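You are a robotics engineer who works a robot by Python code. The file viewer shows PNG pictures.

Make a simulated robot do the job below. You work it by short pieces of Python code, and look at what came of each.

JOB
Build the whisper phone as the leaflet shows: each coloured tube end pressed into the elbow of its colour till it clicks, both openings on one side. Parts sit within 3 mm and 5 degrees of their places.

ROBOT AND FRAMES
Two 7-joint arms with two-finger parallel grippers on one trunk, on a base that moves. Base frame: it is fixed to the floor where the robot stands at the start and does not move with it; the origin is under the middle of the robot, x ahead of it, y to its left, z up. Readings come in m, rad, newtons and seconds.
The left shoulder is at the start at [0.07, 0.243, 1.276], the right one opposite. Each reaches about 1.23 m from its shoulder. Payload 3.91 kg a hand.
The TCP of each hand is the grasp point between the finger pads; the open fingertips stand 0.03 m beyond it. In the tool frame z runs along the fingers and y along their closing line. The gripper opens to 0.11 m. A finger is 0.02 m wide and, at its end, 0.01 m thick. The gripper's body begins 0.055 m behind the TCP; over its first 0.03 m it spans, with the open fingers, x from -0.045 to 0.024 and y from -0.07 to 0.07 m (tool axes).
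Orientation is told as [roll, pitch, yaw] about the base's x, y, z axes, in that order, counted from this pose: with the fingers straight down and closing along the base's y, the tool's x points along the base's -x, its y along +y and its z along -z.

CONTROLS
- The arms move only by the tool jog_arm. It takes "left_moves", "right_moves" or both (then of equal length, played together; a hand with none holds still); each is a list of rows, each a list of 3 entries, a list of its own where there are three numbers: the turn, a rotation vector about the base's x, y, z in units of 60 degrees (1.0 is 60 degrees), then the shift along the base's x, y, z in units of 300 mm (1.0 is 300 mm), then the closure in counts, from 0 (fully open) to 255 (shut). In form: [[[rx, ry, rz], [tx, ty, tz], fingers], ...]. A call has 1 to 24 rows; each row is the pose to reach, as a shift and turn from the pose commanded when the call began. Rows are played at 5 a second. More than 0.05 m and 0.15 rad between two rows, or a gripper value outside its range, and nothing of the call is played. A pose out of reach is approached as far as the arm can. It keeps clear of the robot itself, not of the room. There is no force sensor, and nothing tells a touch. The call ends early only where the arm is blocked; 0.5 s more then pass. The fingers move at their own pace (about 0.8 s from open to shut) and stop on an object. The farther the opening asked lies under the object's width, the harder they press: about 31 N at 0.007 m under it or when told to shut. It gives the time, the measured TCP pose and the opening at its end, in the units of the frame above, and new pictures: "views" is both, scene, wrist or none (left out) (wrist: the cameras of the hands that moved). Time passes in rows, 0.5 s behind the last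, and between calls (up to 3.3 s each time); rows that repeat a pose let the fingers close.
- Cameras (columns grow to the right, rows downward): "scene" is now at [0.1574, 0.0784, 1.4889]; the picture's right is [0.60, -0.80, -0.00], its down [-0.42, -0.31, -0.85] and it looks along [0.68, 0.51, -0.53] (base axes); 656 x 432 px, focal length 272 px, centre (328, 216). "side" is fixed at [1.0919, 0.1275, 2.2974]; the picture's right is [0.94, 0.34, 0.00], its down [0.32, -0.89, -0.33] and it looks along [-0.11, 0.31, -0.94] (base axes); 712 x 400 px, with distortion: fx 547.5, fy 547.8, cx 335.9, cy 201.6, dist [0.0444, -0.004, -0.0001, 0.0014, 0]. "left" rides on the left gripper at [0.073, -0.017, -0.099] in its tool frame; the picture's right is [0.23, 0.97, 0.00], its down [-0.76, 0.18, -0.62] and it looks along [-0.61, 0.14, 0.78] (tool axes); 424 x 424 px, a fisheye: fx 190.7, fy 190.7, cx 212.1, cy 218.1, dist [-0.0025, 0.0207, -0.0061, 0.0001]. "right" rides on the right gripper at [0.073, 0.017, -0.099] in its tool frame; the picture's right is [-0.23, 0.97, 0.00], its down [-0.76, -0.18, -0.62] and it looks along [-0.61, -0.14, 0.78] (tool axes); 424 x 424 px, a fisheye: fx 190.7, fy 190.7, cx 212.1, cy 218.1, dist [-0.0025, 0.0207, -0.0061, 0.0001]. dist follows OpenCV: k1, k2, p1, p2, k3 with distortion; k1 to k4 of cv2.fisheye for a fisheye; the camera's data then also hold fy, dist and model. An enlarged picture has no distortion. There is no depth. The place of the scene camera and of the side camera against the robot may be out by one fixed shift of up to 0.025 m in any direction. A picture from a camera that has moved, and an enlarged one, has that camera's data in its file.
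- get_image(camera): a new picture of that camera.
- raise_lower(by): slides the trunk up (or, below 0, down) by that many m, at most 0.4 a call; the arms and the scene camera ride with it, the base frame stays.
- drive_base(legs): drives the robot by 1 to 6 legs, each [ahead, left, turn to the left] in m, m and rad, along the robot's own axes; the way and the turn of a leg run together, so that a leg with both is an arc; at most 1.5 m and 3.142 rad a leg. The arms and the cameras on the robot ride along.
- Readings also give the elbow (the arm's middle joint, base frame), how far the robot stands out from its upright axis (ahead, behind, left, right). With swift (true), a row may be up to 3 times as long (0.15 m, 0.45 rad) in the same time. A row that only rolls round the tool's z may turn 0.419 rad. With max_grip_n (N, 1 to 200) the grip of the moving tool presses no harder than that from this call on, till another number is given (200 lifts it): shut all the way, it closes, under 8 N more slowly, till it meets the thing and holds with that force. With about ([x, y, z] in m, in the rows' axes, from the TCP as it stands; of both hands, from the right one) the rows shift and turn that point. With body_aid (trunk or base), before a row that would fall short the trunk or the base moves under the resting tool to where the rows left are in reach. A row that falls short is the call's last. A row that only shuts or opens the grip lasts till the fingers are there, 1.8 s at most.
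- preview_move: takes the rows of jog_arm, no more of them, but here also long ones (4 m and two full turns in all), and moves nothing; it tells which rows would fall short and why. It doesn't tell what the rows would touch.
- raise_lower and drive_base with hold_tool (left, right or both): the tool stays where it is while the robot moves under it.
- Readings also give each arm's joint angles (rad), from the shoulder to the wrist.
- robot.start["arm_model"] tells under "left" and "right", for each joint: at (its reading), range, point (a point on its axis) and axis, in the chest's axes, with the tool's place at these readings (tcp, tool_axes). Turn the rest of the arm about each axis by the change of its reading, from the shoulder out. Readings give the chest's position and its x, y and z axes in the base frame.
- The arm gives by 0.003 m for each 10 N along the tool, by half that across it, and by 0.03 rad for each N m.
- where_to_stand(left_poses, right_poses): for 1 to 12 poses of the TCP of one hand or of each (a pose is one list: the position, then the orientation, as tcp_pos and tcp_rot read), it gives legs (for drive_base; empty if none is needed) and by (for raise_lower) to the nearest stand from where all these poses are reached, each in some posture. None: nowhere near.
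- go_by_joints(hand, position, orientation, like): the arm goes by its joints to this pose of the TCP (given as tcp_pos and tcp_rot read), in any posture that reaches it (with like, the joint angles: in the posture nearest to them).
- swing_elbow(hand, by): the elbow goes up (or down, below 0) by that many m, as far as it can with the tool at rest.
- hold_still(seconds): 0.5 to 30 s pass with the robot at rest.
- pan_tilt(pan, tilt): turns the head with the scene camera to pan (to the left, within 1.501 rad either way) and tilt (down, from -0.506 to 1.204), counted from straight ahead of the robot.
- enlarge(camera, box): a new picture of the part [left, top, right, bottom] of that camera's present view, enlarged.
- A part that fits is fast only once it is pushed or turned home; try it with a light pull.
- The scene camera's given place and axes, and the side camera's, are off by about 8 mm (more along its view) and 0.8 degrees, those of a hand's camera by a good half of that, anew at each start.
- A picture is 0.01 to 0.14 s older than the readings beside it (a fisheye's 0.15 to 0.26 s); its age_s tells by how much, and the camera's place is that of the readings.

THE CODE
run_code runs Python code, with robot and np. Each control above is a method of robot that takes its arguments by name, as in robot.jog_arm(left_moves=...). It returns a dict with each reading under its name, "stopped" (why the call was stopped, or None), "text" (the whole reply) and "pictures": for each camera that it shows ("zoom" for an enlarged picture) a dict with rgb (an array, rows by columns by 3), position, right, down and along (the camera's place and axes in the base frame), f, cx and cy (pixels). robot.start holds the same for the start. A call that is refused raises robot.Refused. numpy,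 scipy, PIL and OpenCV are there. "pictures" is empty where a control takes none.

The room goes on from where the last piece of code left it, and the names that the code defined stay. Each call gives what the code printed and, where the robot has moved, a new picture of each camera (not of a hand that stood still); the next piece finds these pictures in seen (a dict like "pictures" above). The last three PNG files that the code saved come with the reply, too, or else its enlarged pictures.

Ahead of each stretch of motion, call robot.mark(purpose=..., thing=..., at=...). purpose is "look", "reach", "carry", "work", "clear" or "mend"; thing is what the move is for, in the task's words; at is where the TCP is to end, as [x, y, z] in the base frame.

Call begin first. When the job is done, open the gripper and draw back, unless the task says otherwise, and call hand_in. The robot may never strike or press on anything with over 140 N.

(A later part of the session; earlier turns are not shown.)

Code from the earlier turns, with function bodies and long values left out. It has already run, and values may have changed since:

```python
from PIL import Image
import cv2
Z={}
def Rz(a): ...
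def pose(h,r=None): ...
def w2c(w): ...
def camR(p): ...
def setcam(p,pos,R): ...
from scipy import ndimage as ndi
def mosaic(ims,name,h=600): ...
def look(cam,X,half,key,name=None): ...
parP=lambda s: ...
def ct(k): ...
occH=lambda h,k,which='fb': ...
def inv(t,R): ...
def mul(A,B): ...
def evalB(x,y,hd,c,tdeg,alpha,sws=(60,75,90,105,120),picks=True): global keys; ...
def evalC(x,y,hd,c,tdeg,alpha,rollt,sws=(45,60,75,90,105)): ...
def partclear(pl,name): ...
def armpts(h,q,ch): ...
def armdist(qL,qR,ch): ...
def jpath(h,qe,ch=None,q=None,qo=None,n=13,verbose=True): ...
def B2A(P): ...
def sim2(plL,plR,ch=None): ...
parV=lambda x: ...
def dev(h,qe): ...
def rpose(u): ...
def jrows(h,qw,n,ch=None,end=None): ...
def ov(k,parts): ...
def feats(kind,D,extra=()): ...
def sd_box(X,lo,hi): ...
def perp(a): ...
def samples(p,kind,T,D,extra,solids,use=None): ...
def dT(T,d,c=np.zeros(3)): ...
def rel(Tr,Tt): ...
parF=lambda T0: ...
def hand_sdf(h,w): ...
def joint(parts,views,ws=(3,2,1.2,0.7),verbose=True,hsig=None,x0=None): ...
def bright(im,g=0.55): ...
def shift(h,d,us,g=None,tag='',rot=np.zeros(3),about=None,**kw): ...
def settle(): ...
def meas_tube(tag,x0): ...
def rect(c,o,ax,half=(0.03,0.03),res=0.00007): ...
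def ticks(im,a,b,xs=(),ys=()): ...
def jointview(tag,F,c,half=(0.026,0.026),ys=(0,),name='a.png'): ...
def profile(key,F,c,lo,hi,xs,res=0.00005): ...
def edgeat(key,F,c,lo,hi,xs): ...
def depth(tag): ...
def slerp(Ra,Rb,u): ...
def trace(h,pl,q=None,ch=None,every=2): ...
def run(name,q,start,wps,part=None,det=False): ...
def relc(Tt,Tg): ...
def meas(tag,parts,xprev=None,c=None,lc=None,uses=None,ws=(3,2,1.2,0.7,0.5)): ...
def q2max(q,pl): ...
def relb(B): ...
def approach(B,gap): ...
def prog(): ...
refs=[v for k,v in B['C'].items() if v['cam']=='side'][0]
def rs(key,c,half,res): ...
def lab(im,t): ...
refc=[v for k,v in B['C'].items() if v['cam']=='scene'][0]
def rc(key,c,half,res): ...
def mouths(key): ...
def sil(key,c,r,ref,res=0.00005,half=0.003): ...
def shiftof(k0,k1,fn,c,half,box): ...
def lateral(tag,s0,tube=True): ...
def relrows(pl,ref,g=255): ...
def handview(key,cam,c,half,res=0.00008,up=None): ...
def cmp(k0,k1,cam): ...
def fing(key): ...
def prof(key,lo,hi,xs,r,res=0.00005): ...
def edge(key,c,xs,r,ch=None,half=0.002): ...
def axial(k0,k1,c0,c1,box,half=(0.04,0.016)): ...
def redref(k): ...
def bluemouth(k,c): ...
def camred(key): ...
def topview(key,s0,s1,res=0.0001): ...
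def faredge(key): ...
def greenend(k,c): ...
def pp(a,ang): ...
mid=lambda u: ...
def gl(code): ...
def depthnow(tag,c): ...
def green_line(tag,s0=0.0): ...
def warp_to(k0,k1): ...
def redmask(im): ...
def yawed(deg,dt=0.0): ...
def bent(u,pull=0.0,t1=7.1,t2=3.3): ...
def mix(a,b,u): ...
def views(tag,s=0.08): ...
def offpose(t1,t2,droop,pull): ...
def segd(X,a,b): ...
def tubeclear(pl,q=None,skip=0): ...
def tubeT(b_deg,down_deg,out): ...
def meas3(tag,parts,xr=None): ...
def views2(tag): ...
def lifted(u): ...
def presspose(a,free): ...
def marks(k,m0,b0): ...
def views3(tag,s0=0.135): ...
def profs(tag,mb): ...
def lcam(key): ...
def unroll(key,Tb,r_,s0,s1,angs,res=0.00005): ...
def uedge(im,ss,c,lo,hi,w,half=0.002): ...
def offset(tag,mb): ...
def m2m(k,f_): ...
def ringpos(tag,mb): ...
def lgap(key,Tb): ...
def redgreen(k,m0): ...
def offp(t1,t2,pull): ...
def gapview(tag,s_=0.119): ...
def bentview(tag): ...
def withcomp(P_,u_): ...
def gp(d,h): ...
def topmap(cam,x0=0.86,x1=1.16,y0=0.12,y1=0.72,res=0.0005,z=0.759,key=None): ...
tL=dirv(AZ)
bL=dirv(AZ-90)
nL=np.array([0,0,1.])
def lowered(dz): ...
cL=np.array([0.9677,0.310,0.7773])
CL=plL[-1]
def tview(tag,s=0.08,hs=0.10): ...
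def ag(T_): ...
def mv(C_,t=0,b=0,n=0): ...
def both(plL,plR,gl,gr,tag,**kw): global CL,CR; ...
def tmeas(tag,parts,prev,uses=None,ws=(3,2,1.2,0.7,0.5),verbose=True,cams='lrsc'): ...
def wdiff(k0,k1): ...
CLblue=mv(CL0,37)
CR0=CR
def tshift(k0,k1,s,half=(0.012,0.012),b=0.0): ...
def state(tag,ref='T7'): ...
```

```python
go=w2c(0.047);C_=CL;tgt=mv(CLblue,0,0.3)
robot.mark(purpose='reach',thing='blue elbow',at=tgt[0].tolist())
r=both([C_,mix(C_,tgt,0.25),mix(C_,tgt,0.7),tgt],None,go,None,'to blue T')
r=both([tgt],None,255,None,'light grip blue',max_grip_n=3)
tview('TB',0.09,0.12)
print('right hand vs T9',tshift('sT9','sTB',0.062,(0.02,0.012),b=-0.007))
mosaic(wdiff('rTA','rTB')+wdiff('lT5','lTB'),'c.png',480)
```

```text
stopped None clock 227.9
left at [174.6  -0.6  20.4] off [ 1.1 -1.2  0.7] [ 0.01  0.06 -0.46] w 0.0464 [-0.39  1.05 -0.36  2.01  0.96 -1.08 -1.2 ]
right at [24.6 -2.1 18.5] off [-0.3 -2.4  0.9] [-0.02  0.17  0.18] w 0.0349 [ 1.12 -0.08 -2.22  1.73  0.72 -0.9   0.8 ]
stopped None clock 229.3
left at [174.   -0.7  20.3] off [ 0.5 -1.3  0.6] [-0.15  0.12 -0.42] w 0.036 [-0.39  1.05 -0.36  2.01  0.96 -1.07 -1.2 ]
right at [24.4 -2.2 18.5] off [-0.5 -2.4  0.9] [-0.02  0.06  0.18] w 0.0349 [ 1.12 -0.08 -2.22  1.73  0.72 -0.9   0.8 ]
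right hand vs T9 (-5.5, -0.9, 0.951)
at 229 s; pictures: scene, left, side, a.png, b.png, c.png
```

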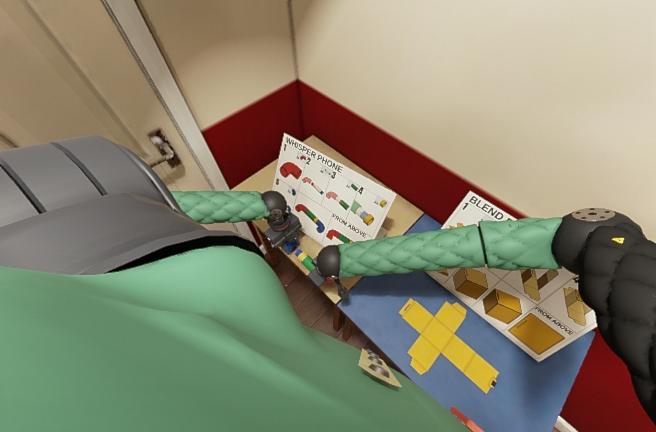

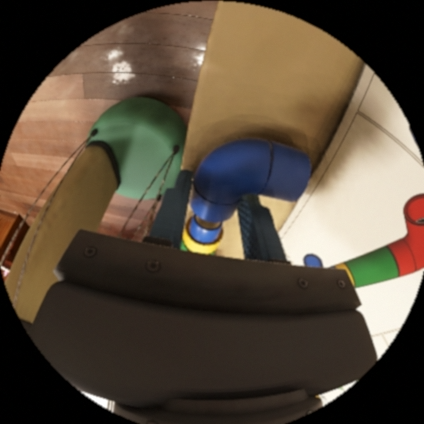

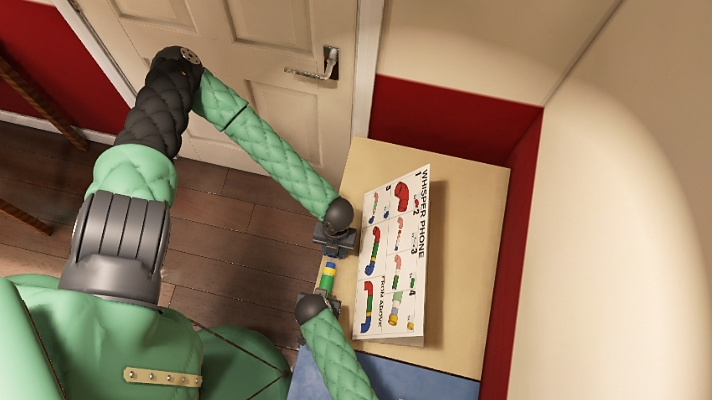

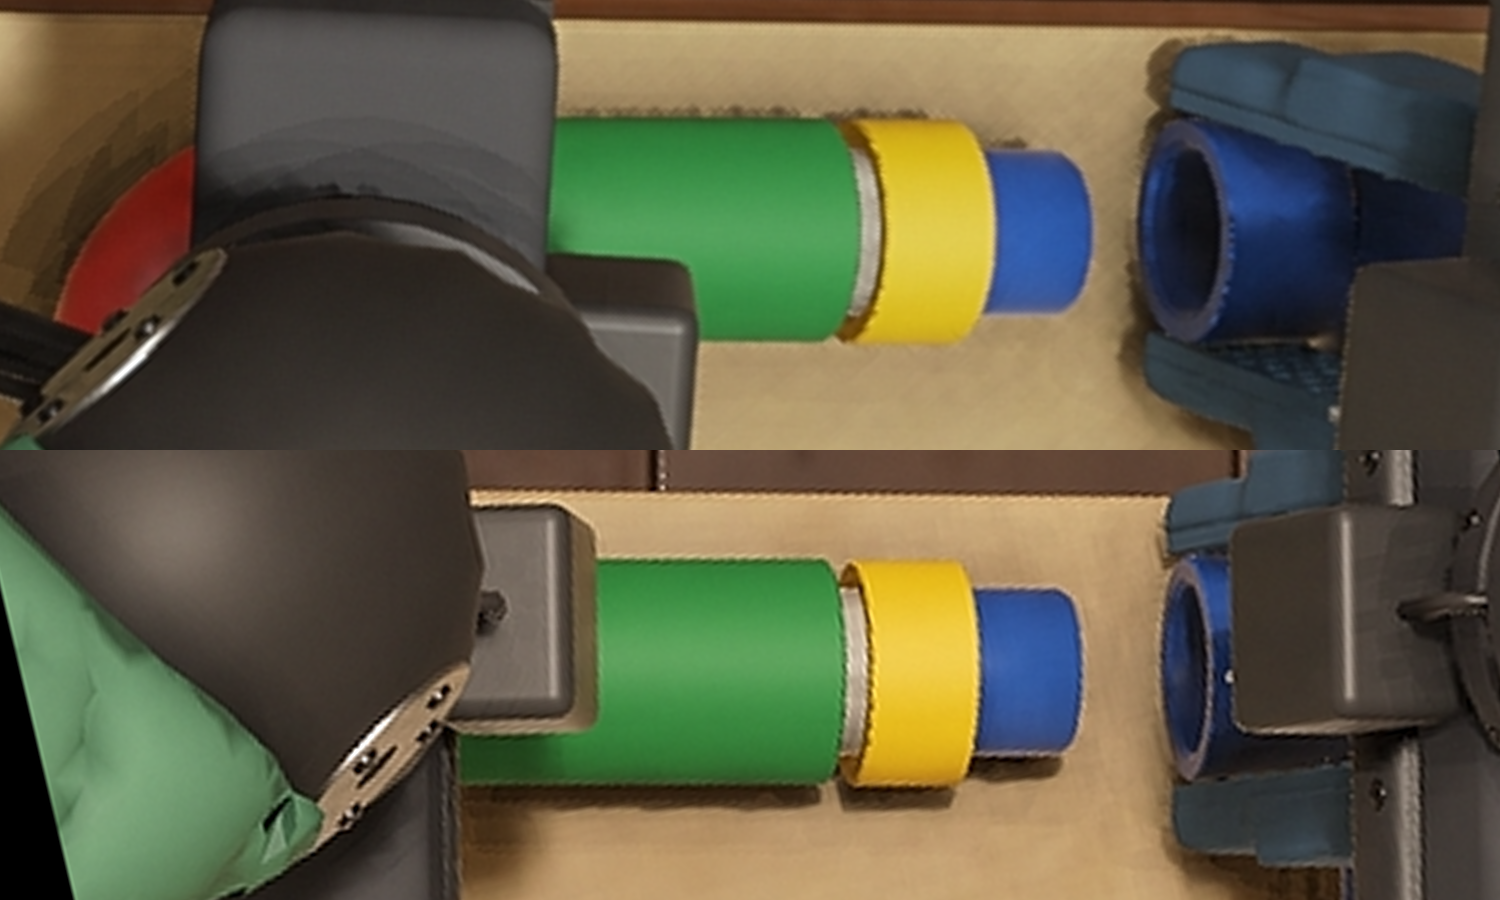

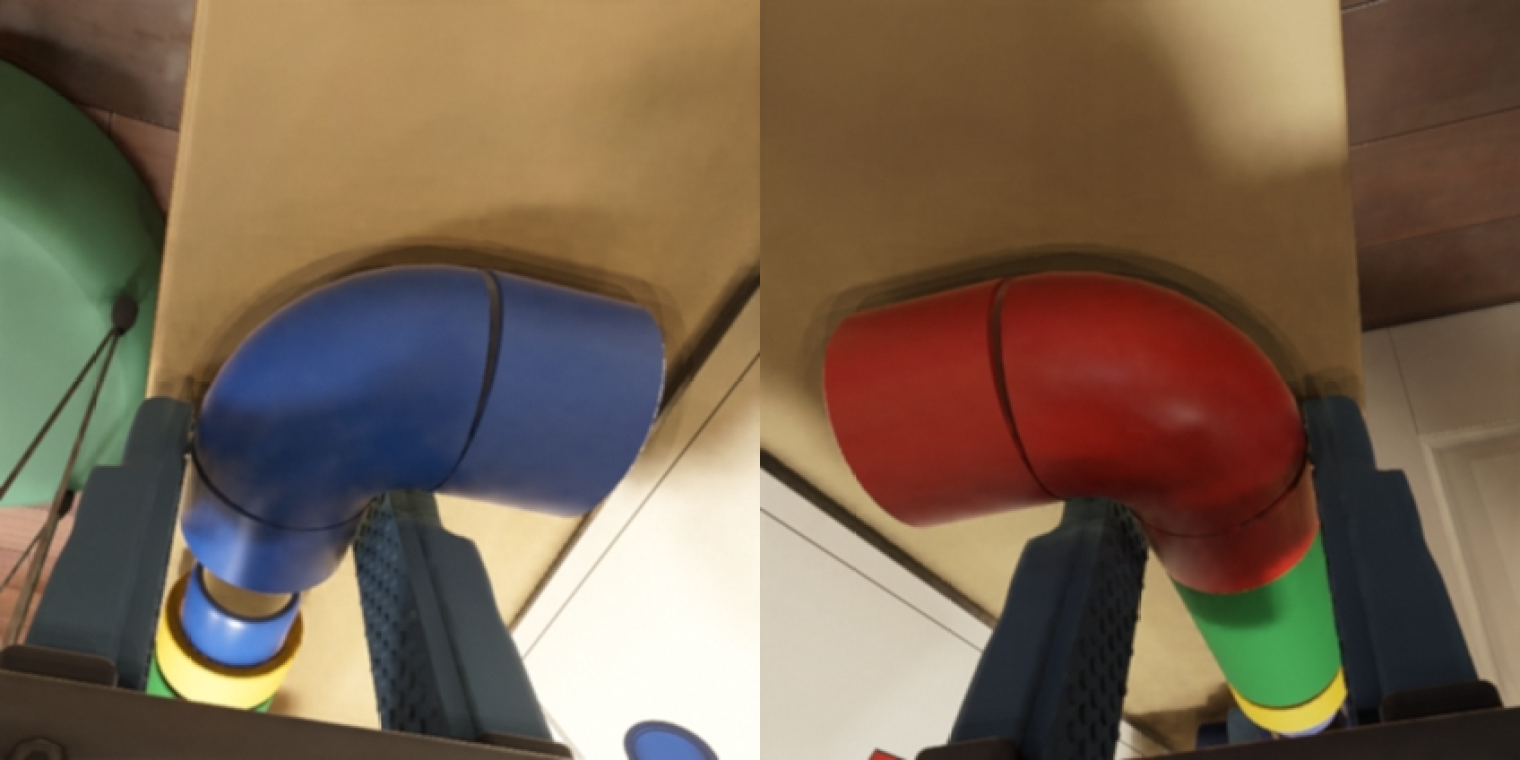

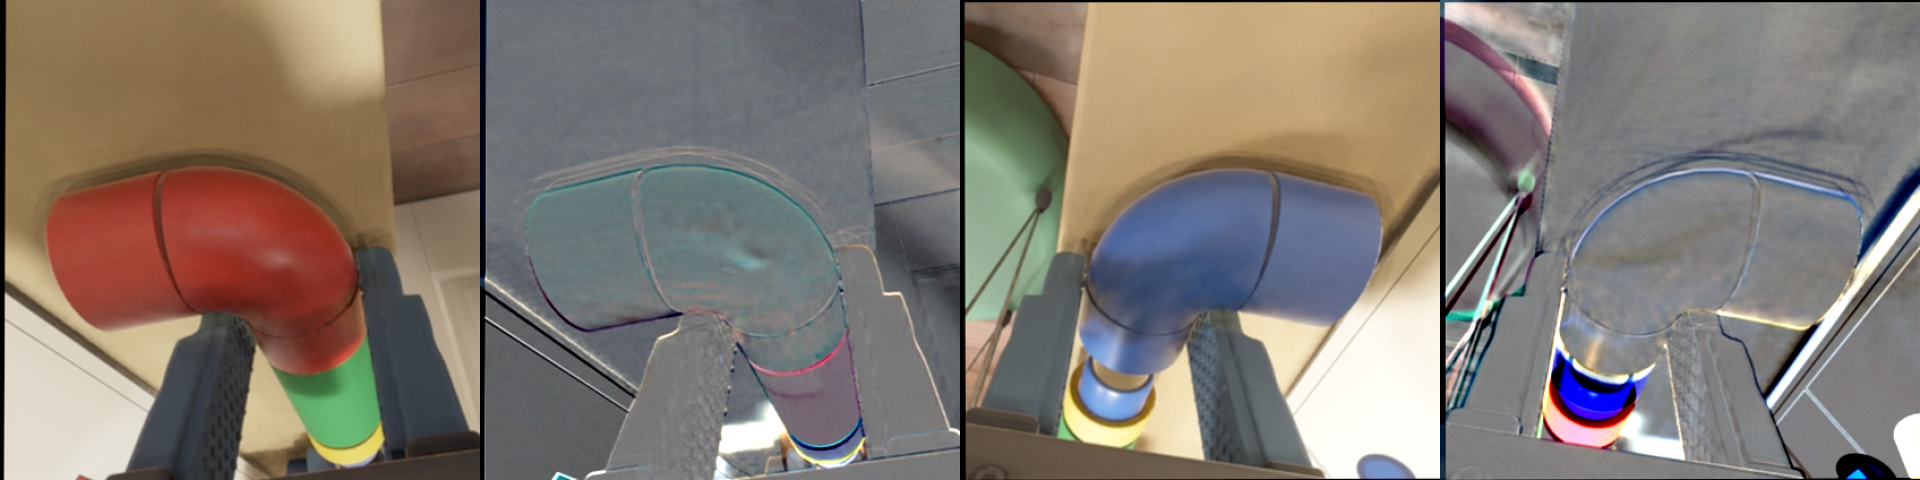

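```python
look('scene',cL+tL*0.135,0.04,'cjTB');look('side',cL+tL*0.135,0.04,'sjTB');look('left',cL+tL*0.14+nL*0.005,0.028,'ljTB')
def jview(tag,s=0.135):
    o=[]
    for k,ref in (('cj',refc),('sj',refs)):
        o.append(bright(np.rot90(rect(setcam(Z[k+tag],ref['position'],camR(ref)),cL+tL*s,tL,(0.024,0.042),res=0.00006)[0],-1).copy(),0.75))
    Image.fromarray(np.vstack(o)).save('a.png')
jview('TB');mosaic([bright(Z['ljTB']['rgb'],0.7)],'b.png',848)
for nm,ref in (('sjTB',refs),('cjTB',refc)):
    v=ref['position']-(cL+tL*0.14);v-=tL*(v@tL);print(nm,'view angle from n towards b',np.degrees(np.arctan2(v@bL,v@nL)).round(1))
```

```text
sjTB view angle from n towards b 3.5
cjTB view angle from n towards b -13.5
at 229 s; pictures: a.png, b.png
```

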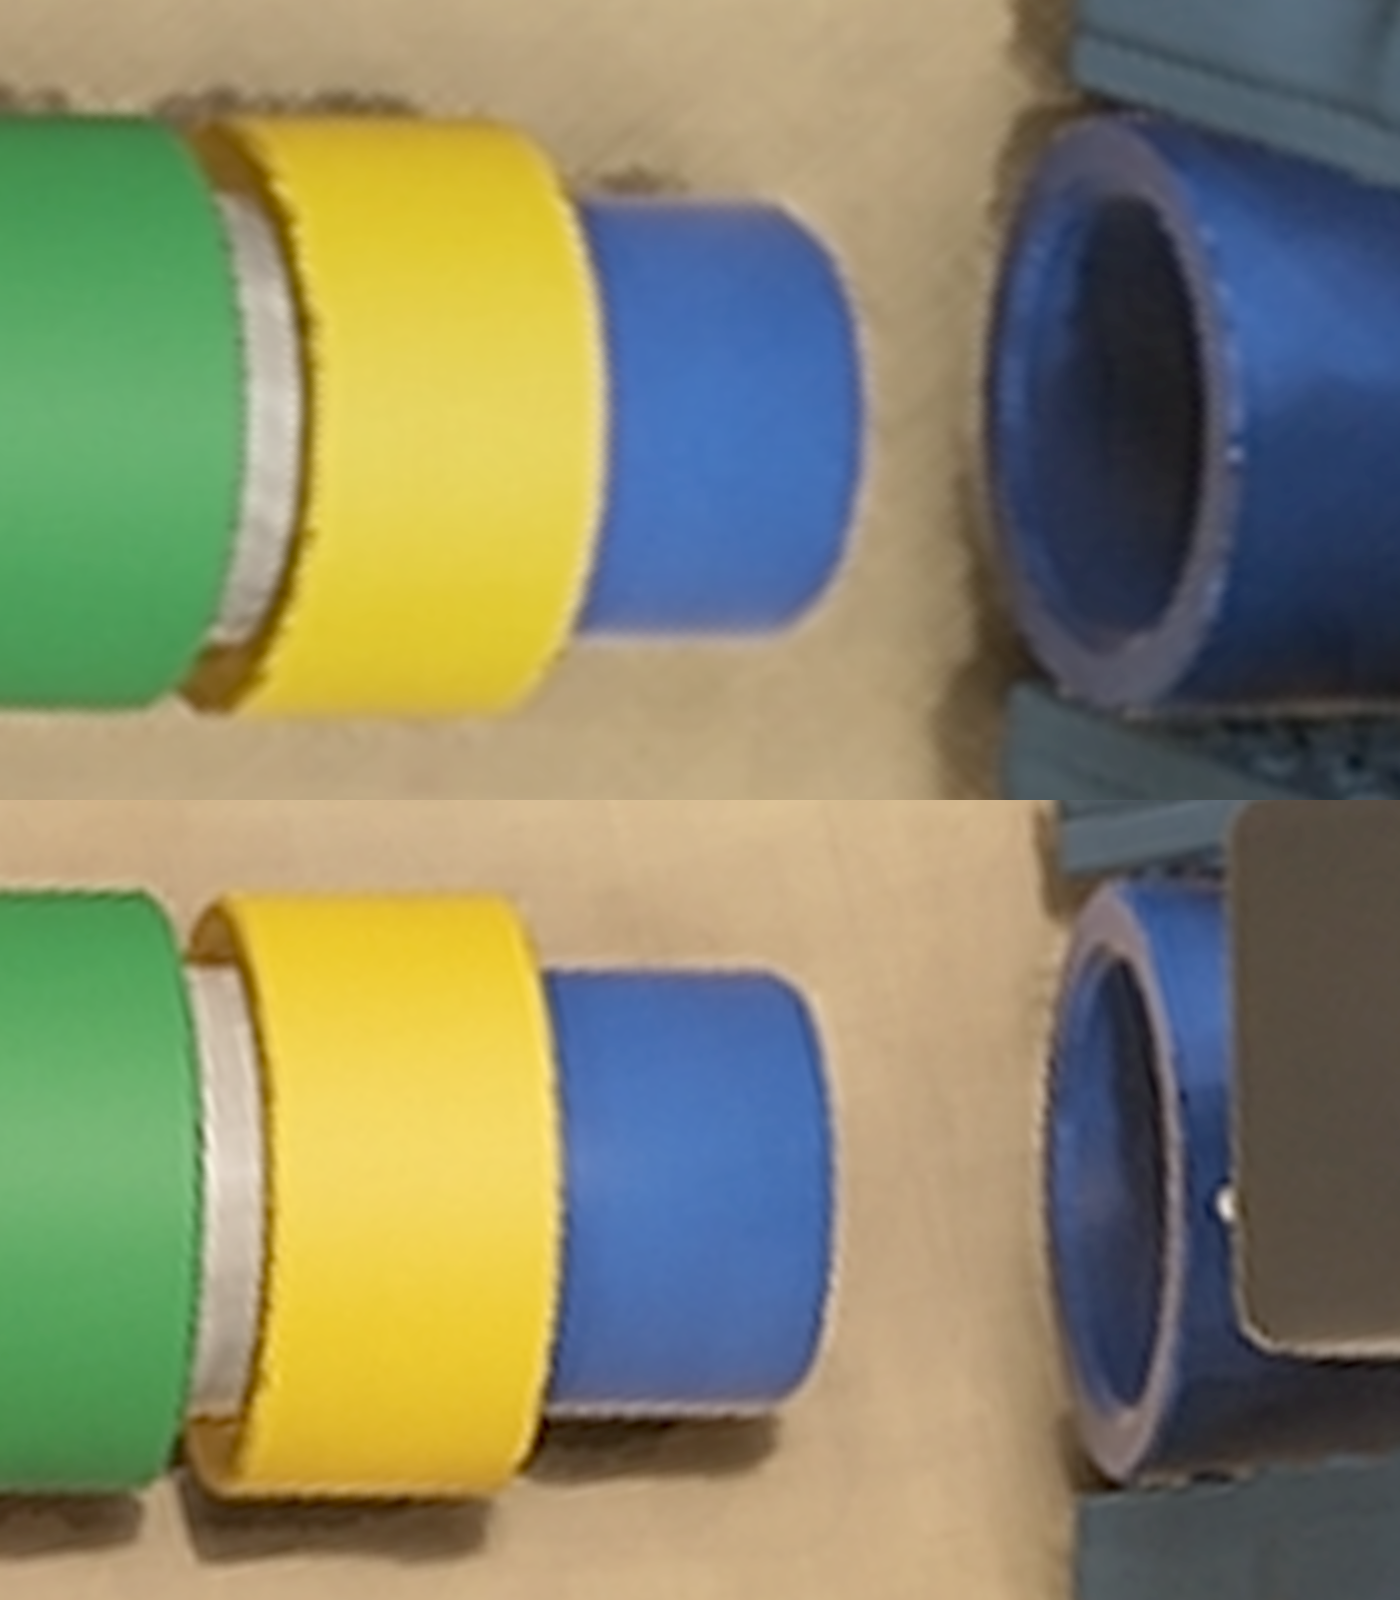

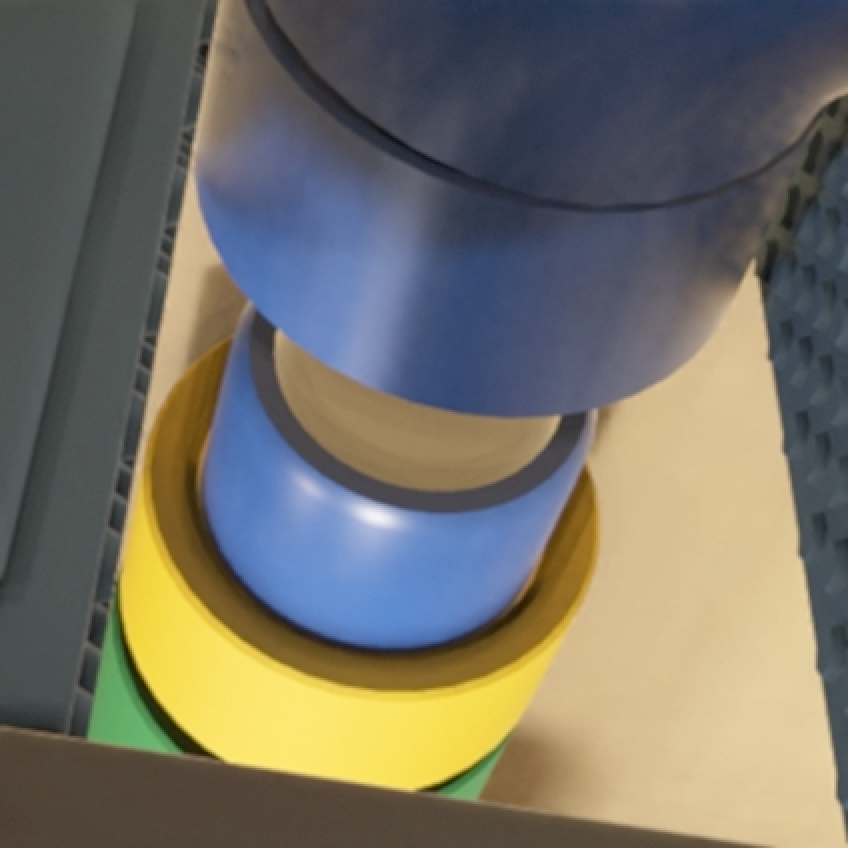

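```python
CL1=mv(CL,0,0.3,0.2)
robot.mark(purpose='work',thing='blue elbow onto the blue tube end',at=mv(CL1,-40)[0].tolist())
r=both([mv(CL1,-a_) for a_ in (6,14,18,21,25,30,34.5,37)],None,255,None,'blue on T')
def tv(tag):
    tview(tag,0.09,0.12);look('scene',cL+tL*0.12,0.04,'cj'+tag);look('side',cL+tL*0.12,0.04,'sj'+tag);jview(tag,0.12)
    print(tag,'right hand vs TB',tshift('sTB','s'+tag,0.057,(0.02,0.012),b=-0.007))
    mosaic(wdiff('rTB','r'+tag)+wdiff('lTB','l'+tag),'c.png',480)
tv('TC')
```

```text
stopped None clock 231.2
left at [136.6  -0.1  20.3] off [ 0.2 -0.9  0.4] [-0.15  0.23 -0.42] w 0.036 [-0.36  1.   -0.39  2.04  0.89 -1.12 -1.15]
right at [24.2 -2.2 18.5] off [-0.7 -2.4  0.9] [-0.02  0.06  0.18] w 0.0349 [ 1.12 -0.08 -2.22  1.73  0.72 -0.9   0.8 ]
TC right hand vs TB (-0.1, -0.1, 0.993)
at 231 s; pictures: scene, left, side, b.png, a.png, c.png
```

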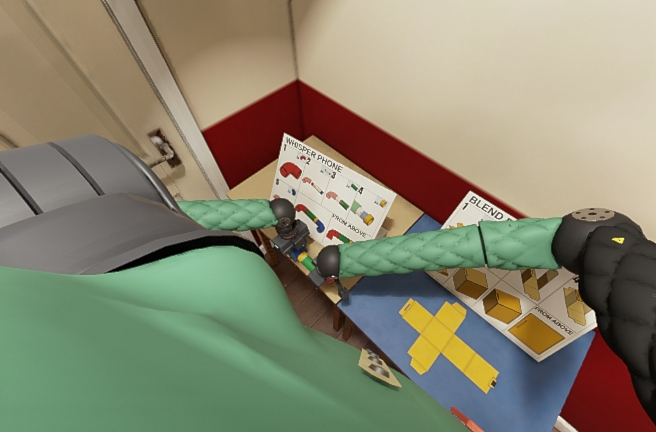

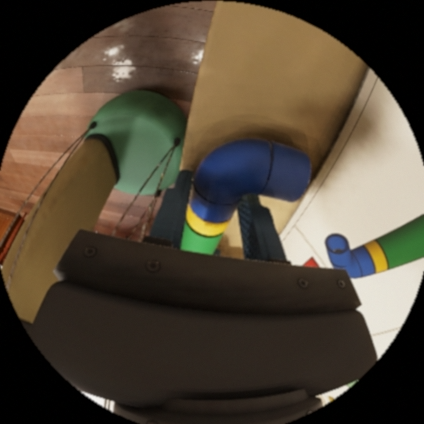

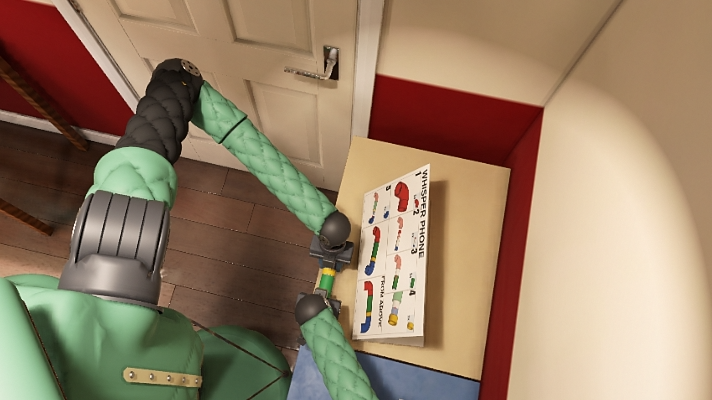

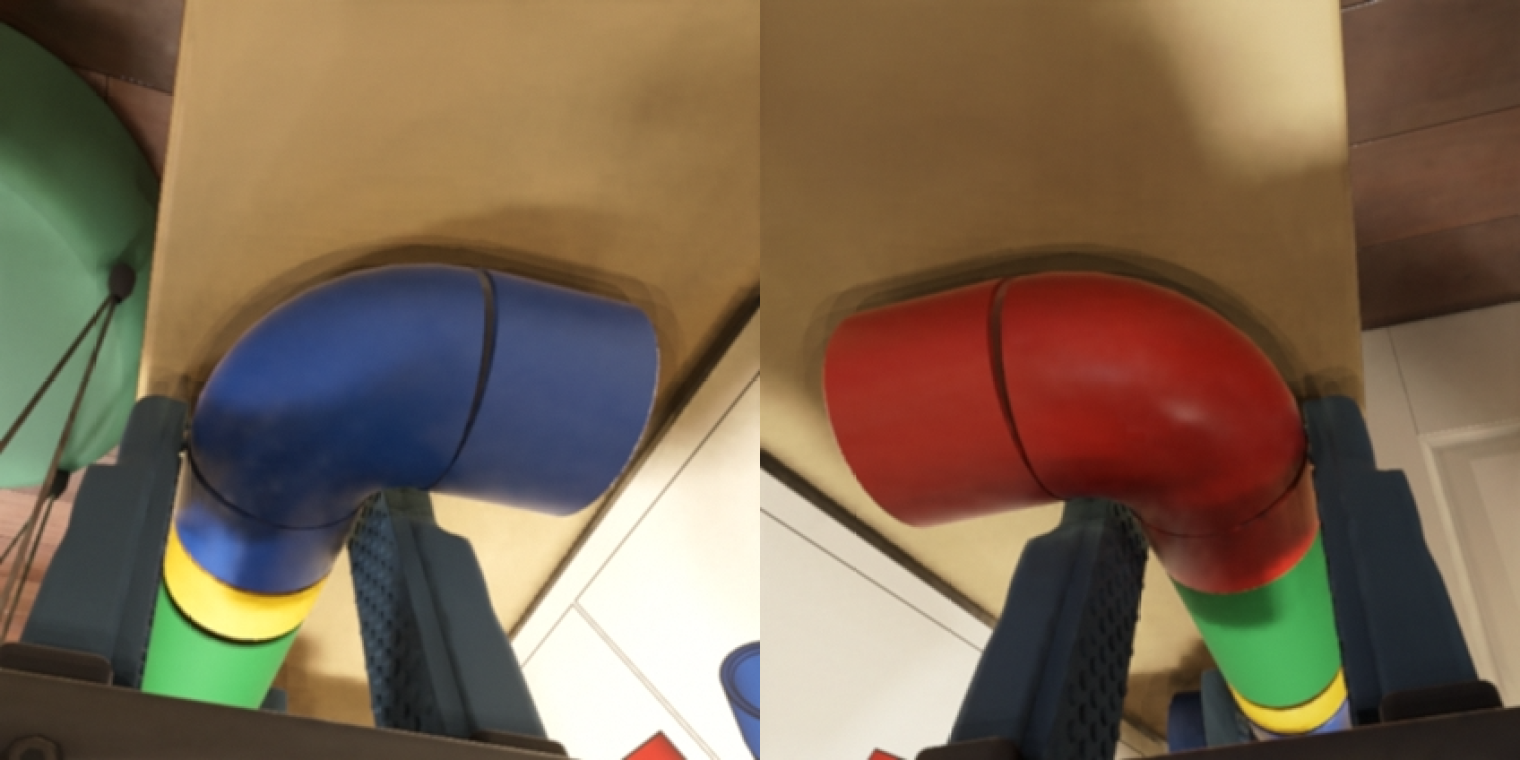

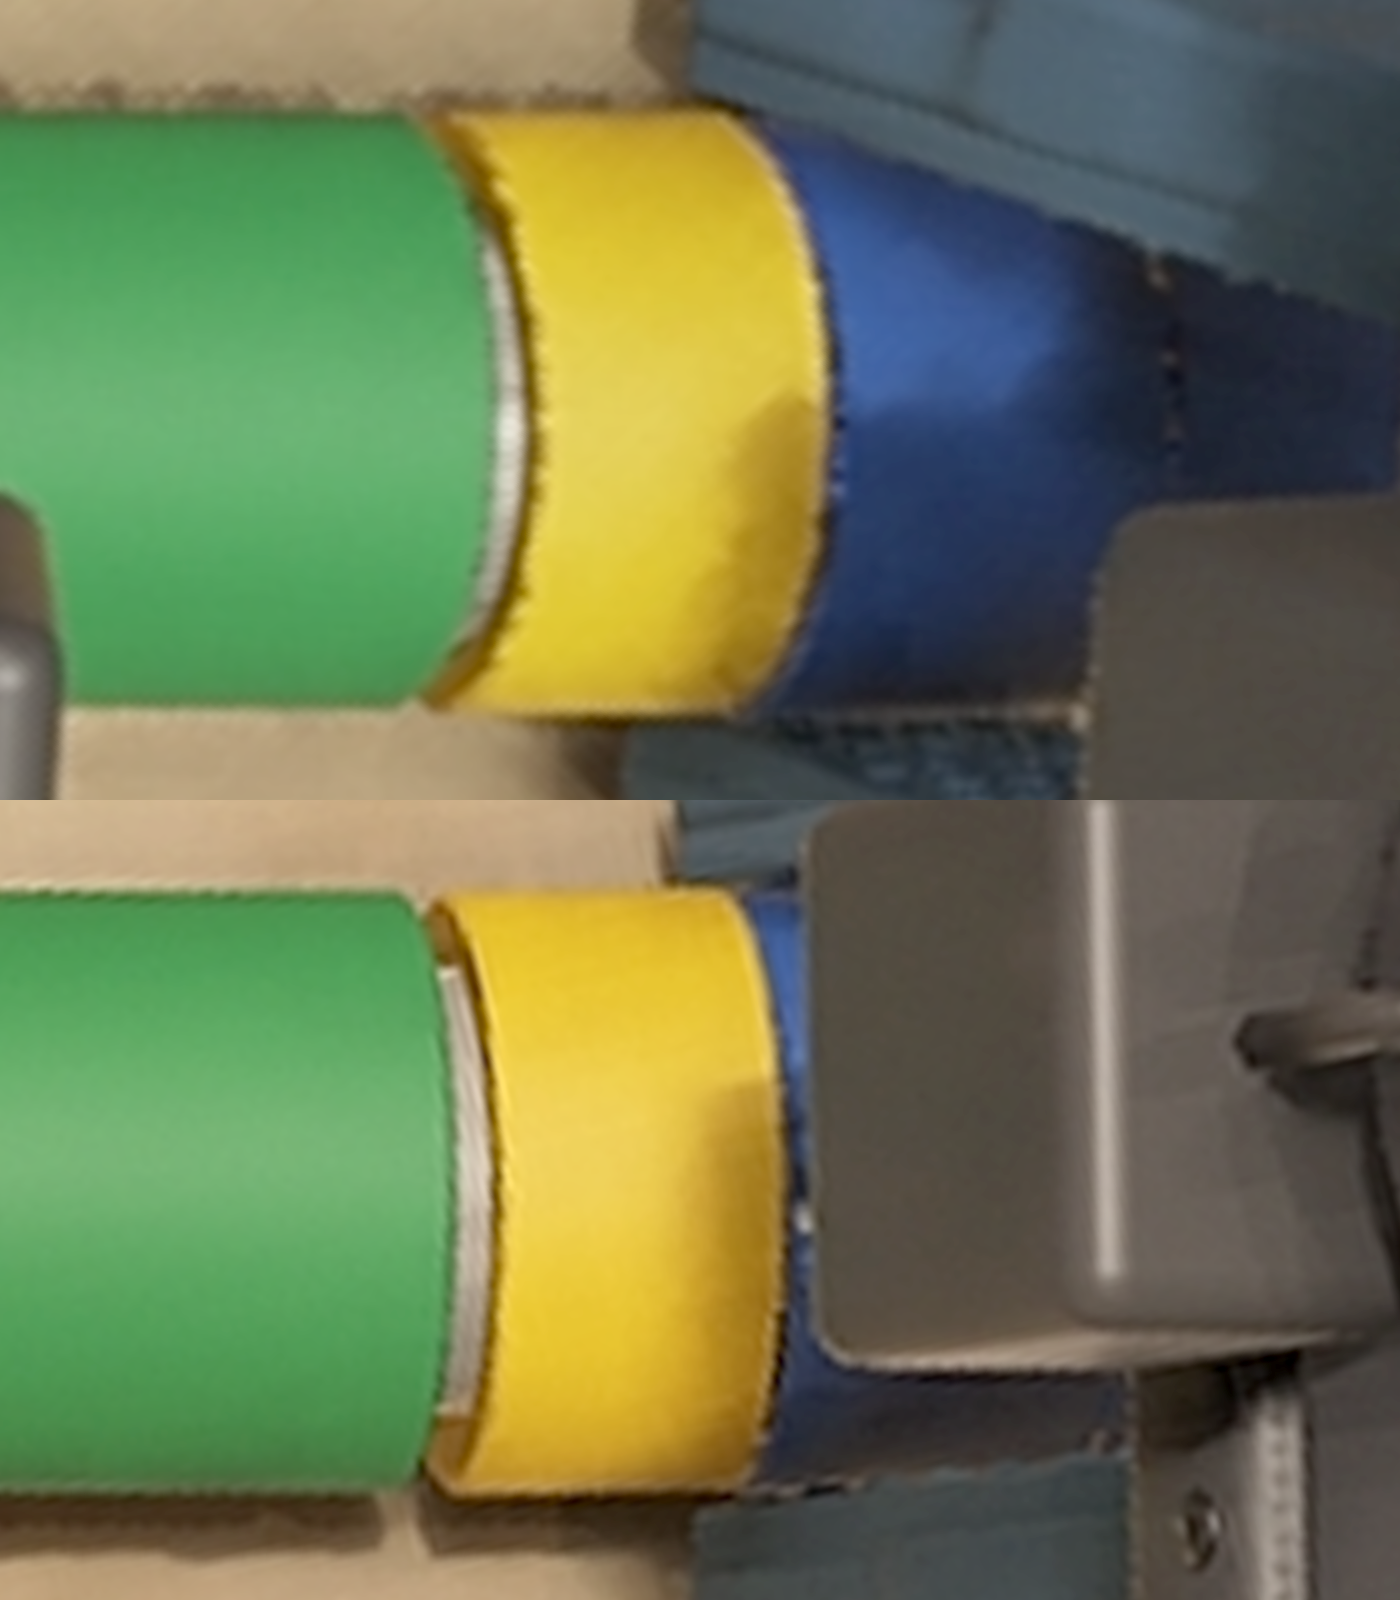

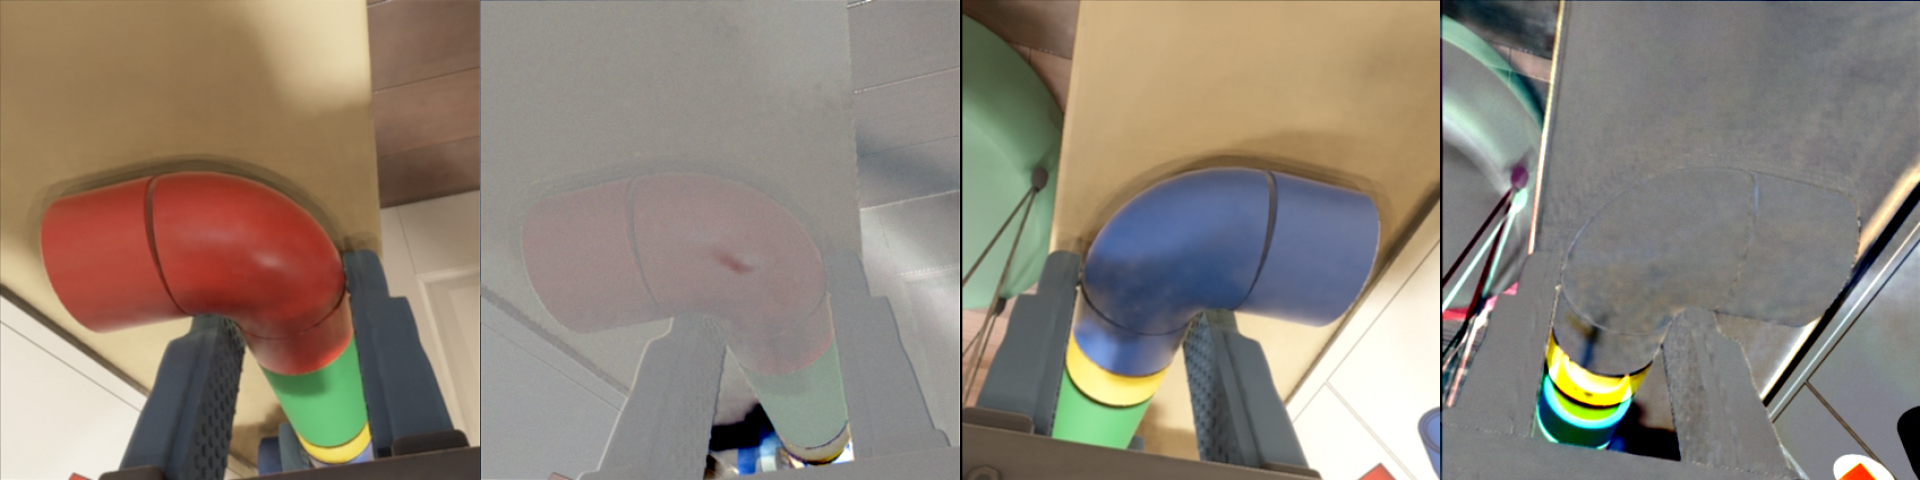

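```python
def edges_(tag):
    """green end, ring start, ring end along the top line, from the scene and the side camera"""
    out=[]
    for k,ref,b0 in (('cj',refc,0.0),('sj',refs,0.0)):
        im=np.rot90(rect(setcam(Z[k+tag],ref['position'],camR(ref)),cL+tL*0.12,tL,(0.024,0.042),res=0.00004)[0],-1).astype(float)
        p=im[600-60:600+60].mean(0);s=78+np.arange(len(p))*0.04
        def cross(v,lo,hi,sign):
            g=sign*ndi.gaussian_filter1d(v,4,order=1);g[(s<lo)|(s>hi)]=0;i=g.argmax();w=np.maximum(g-0.5*g[i],0)*(np.abs(s-s[i])<0.7);return (s*w).sum()/w.sum()
        ge=cross(p[:,1]-p[:,0],100,113,-1);re=cross(p[:,0]-p[:,2],117,131,-1)
        out.append((round(ge,2),round(re,2),round(re-ge,2)))
    return out
print(edges_('TC'))
robot.mark(purpose='work',thing='blue elbow onto the blue tube end, till it clicks',at=mv(CL1,-42)[0].tolist())
r=both([mv(CL1,-a_) for a_ in (38.2,39.2,40.2,41.2,42.2,43.2,44,44)],None,255,None,'press blue T 3N')
tv('TD');print(edges_('TD'))
```

```text
[(np.float64(107.64), np.float64(127.79), np.float64(20.15)), (np.float64(105.33), np.float64(125.06), np.float64(19.73))]
stopped None clock 233.2
left at [130.8  -0.4  19.5] off [ 1.4 -1.3 -0.4] [ 0.24  0.8  -0.51] w 0.036 [-0.36  0.99 -0.4   2.05  0.87 -1.14 -1.13]
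right at [23.2 -0.2 19.4] off [-1.7 -0.4  1.8] [-0.02  0.11  0.07] w 0.0349 [ 1.12 -0.08 -2.22  1.73  0.72 -0.9   0.8 ]
TD right hand vs TB (-1.0, 0.3, 0.989)
[(np.float64(107.07), np.float64(125.66), np.float64(18.59)), (np.float64(104.59), np.float64(119.72), np.float64(15.13))]
at 233 s; pictures: scene, left, side, b.png, a.png, c.png
```

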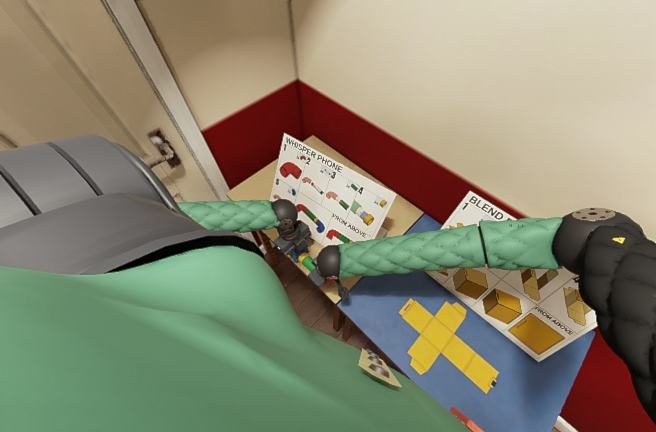

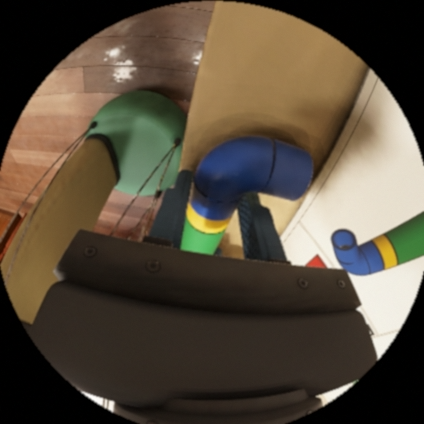

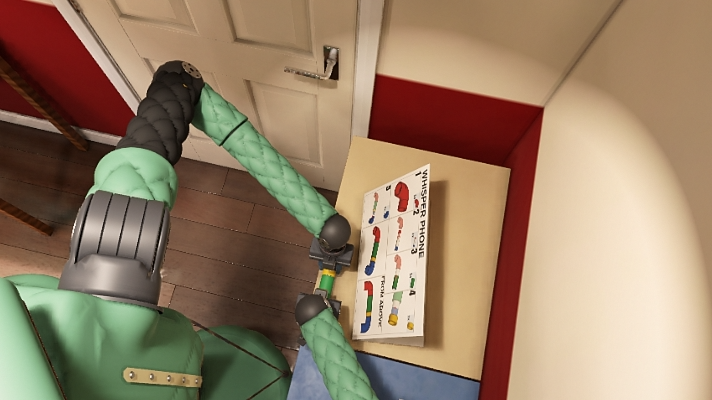

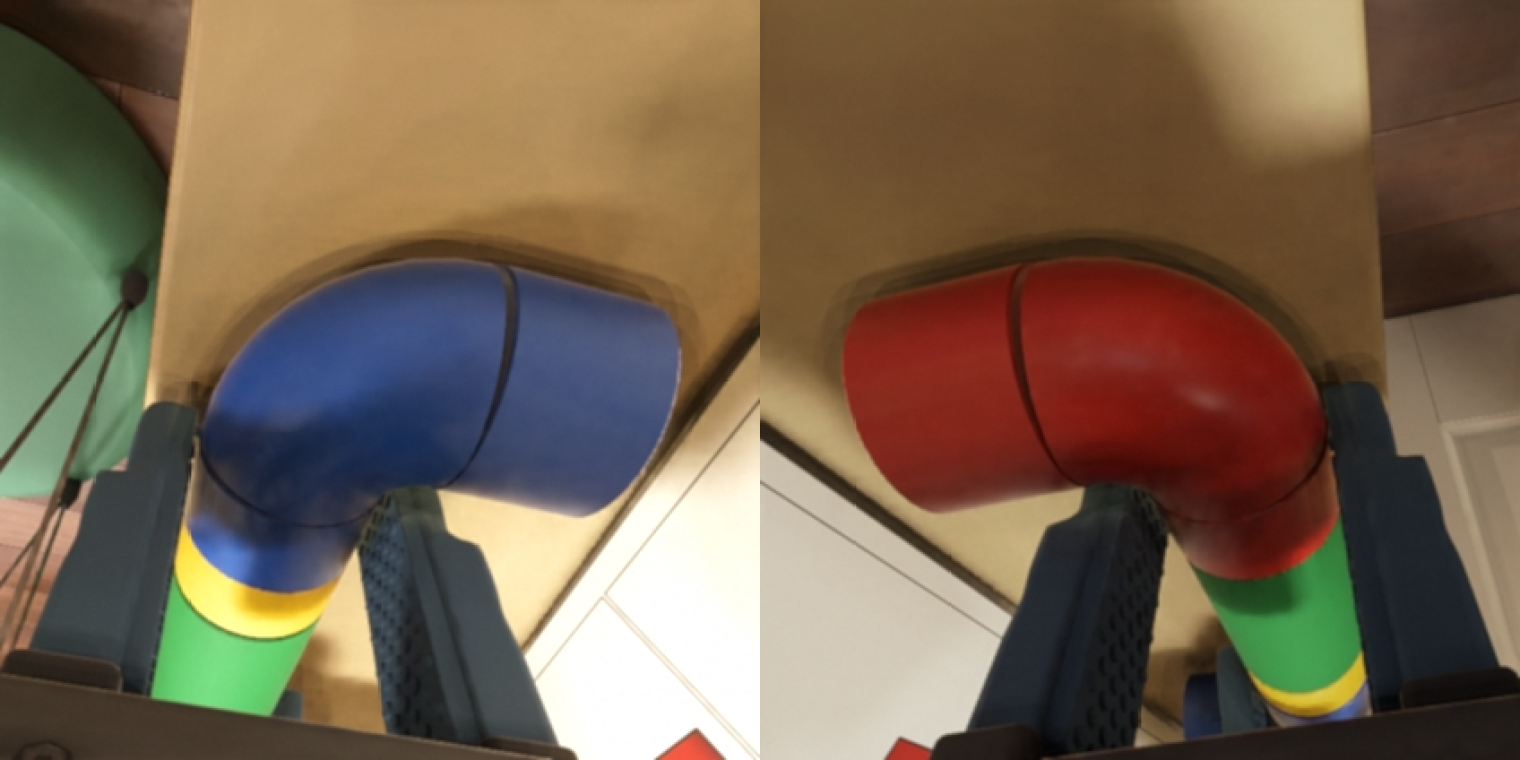

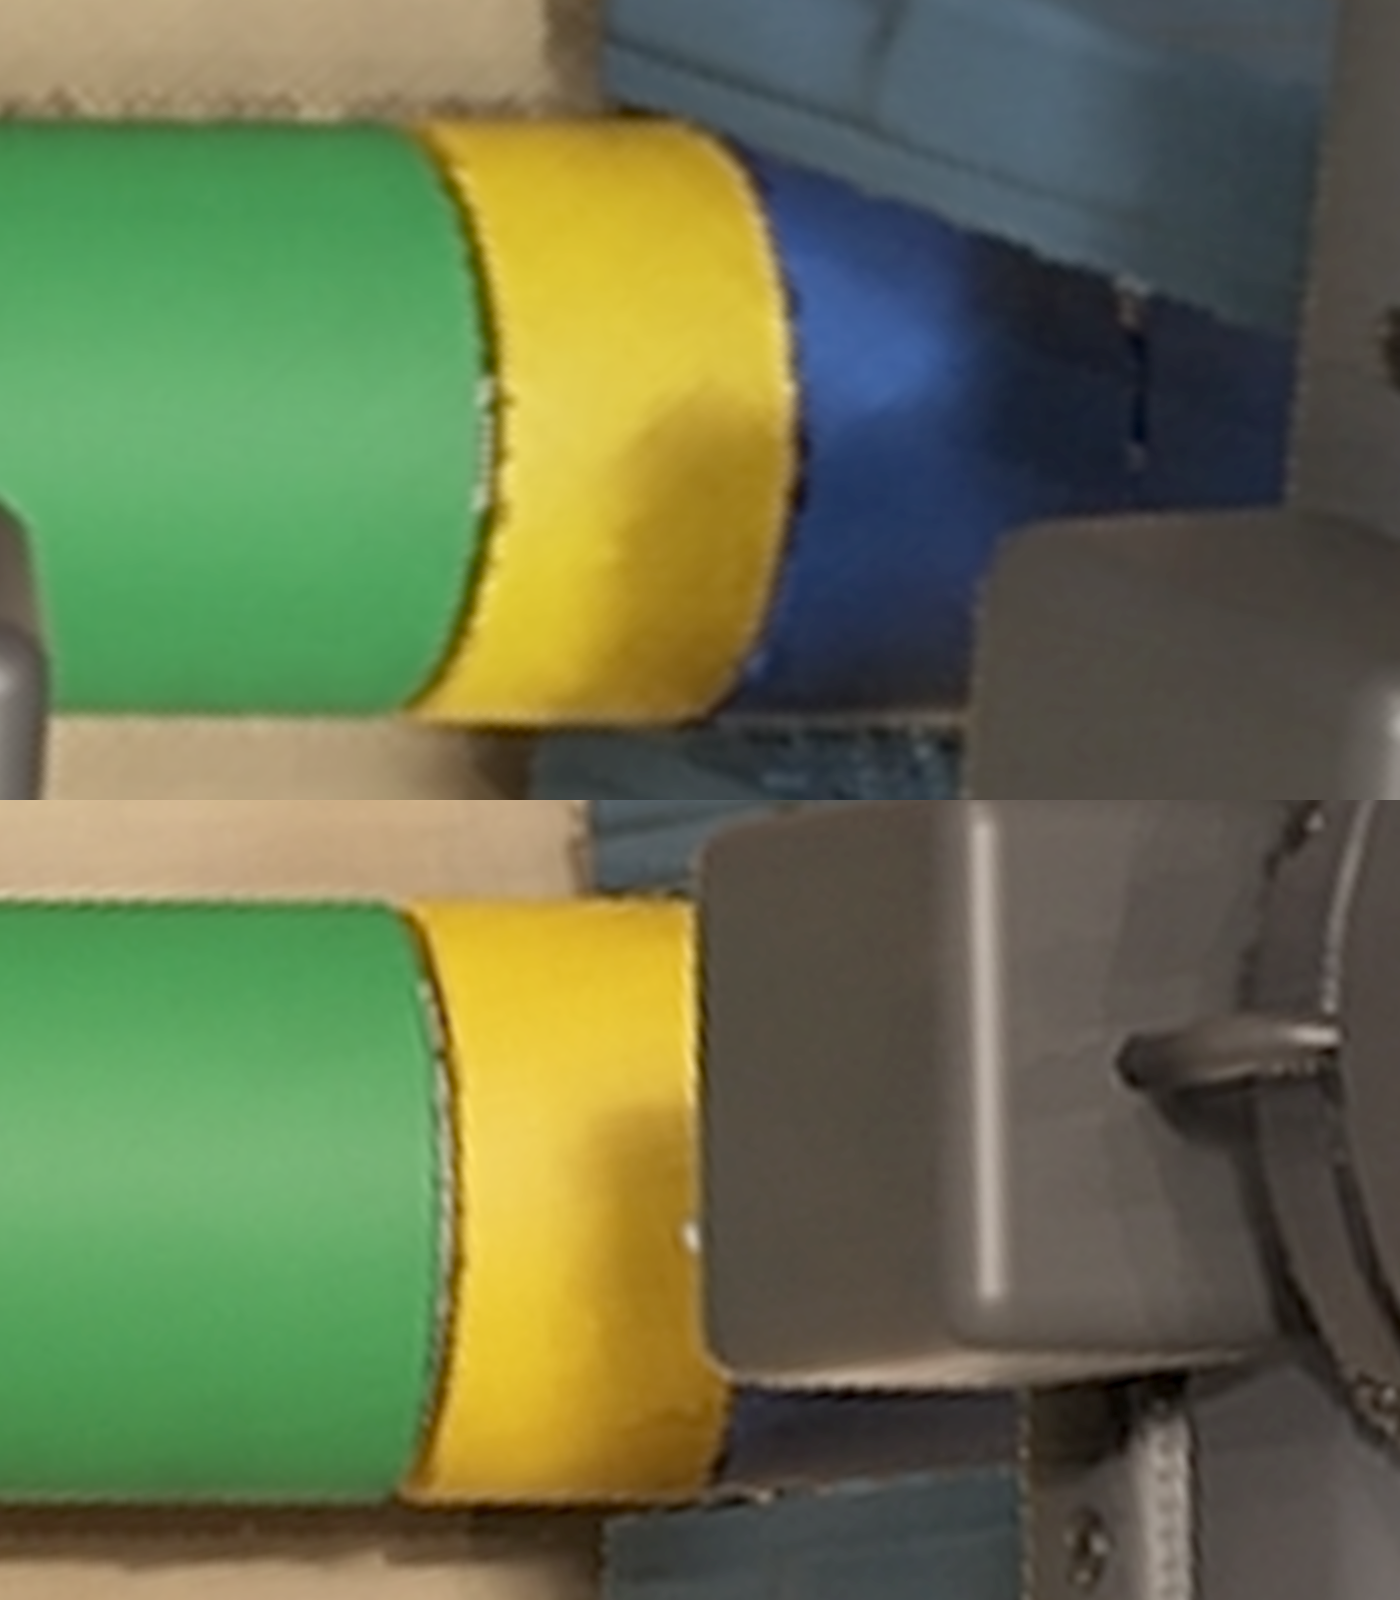

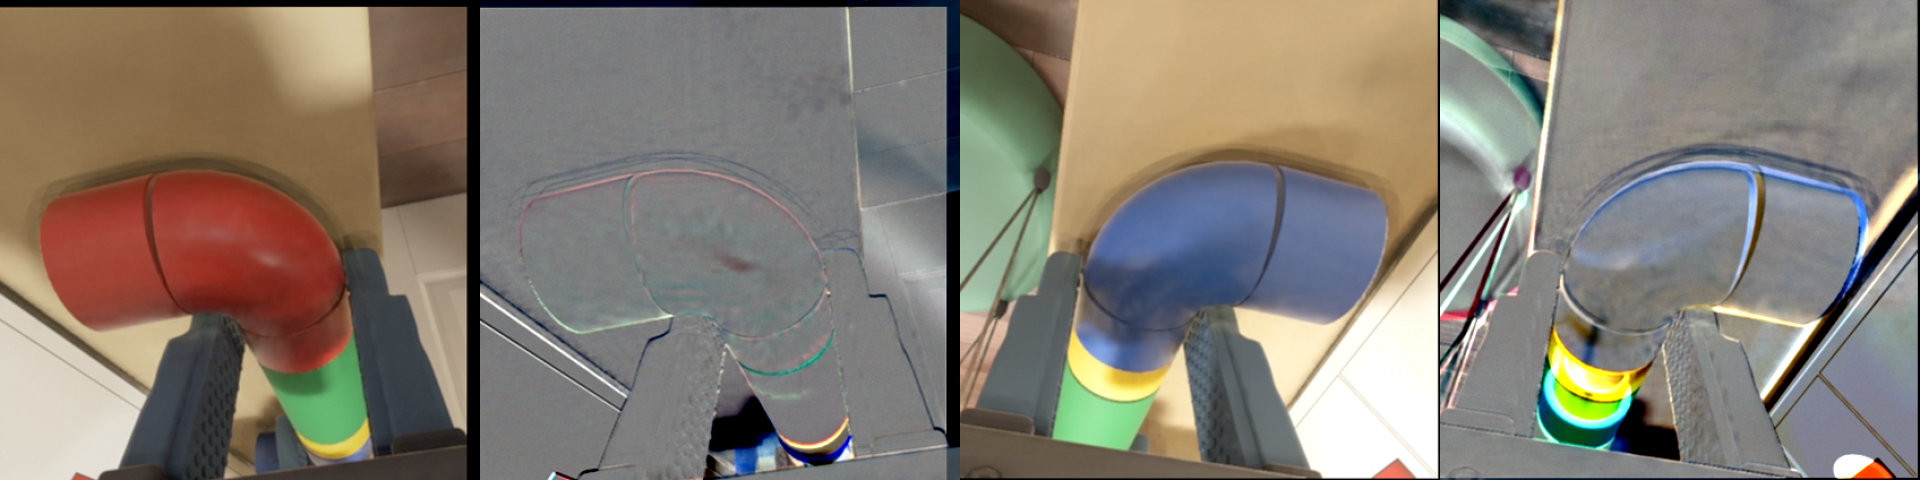

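```python
robot.mark(purpose='work',thing='light pull to check both clicks',at=mv(CL1,-38)[0].tolist())
r=both([mv(CL1,-a_) for a_ in (42.5,41,39.5,38.2)],None,255,None,'pull blue T 3N')
tv('TE');print(edges_('TE'))
```

```text
stopped None clock 234.3
left at [135.5   0.7  20.1] off [ 0.3 -0.2  0.2] [ 0.13  0.63 -0.37] w 0.0358 [-0.36  1.   -0.4   2.04  0.89 -1.13 -1.14]
right at [24.9 -0.4 18.7] off [ 0.  -0.6  1.1] [-0.13  0.23 -0.02] w 0.0349 [ 1.12 -0.08 -2.22  1.72  0.72 -0.9   0.8 ]
TE right hand vs TB (-0.1, 0.0, 0.992)
[(np.float64(110.39), np.float64(130.03), np.float64(19.64)), (np.float64(107.44), np.float64(124.91), np.float64(17.47))]
at 234 s; pictures: scene, left, side, b.png, a.png, c.png
```

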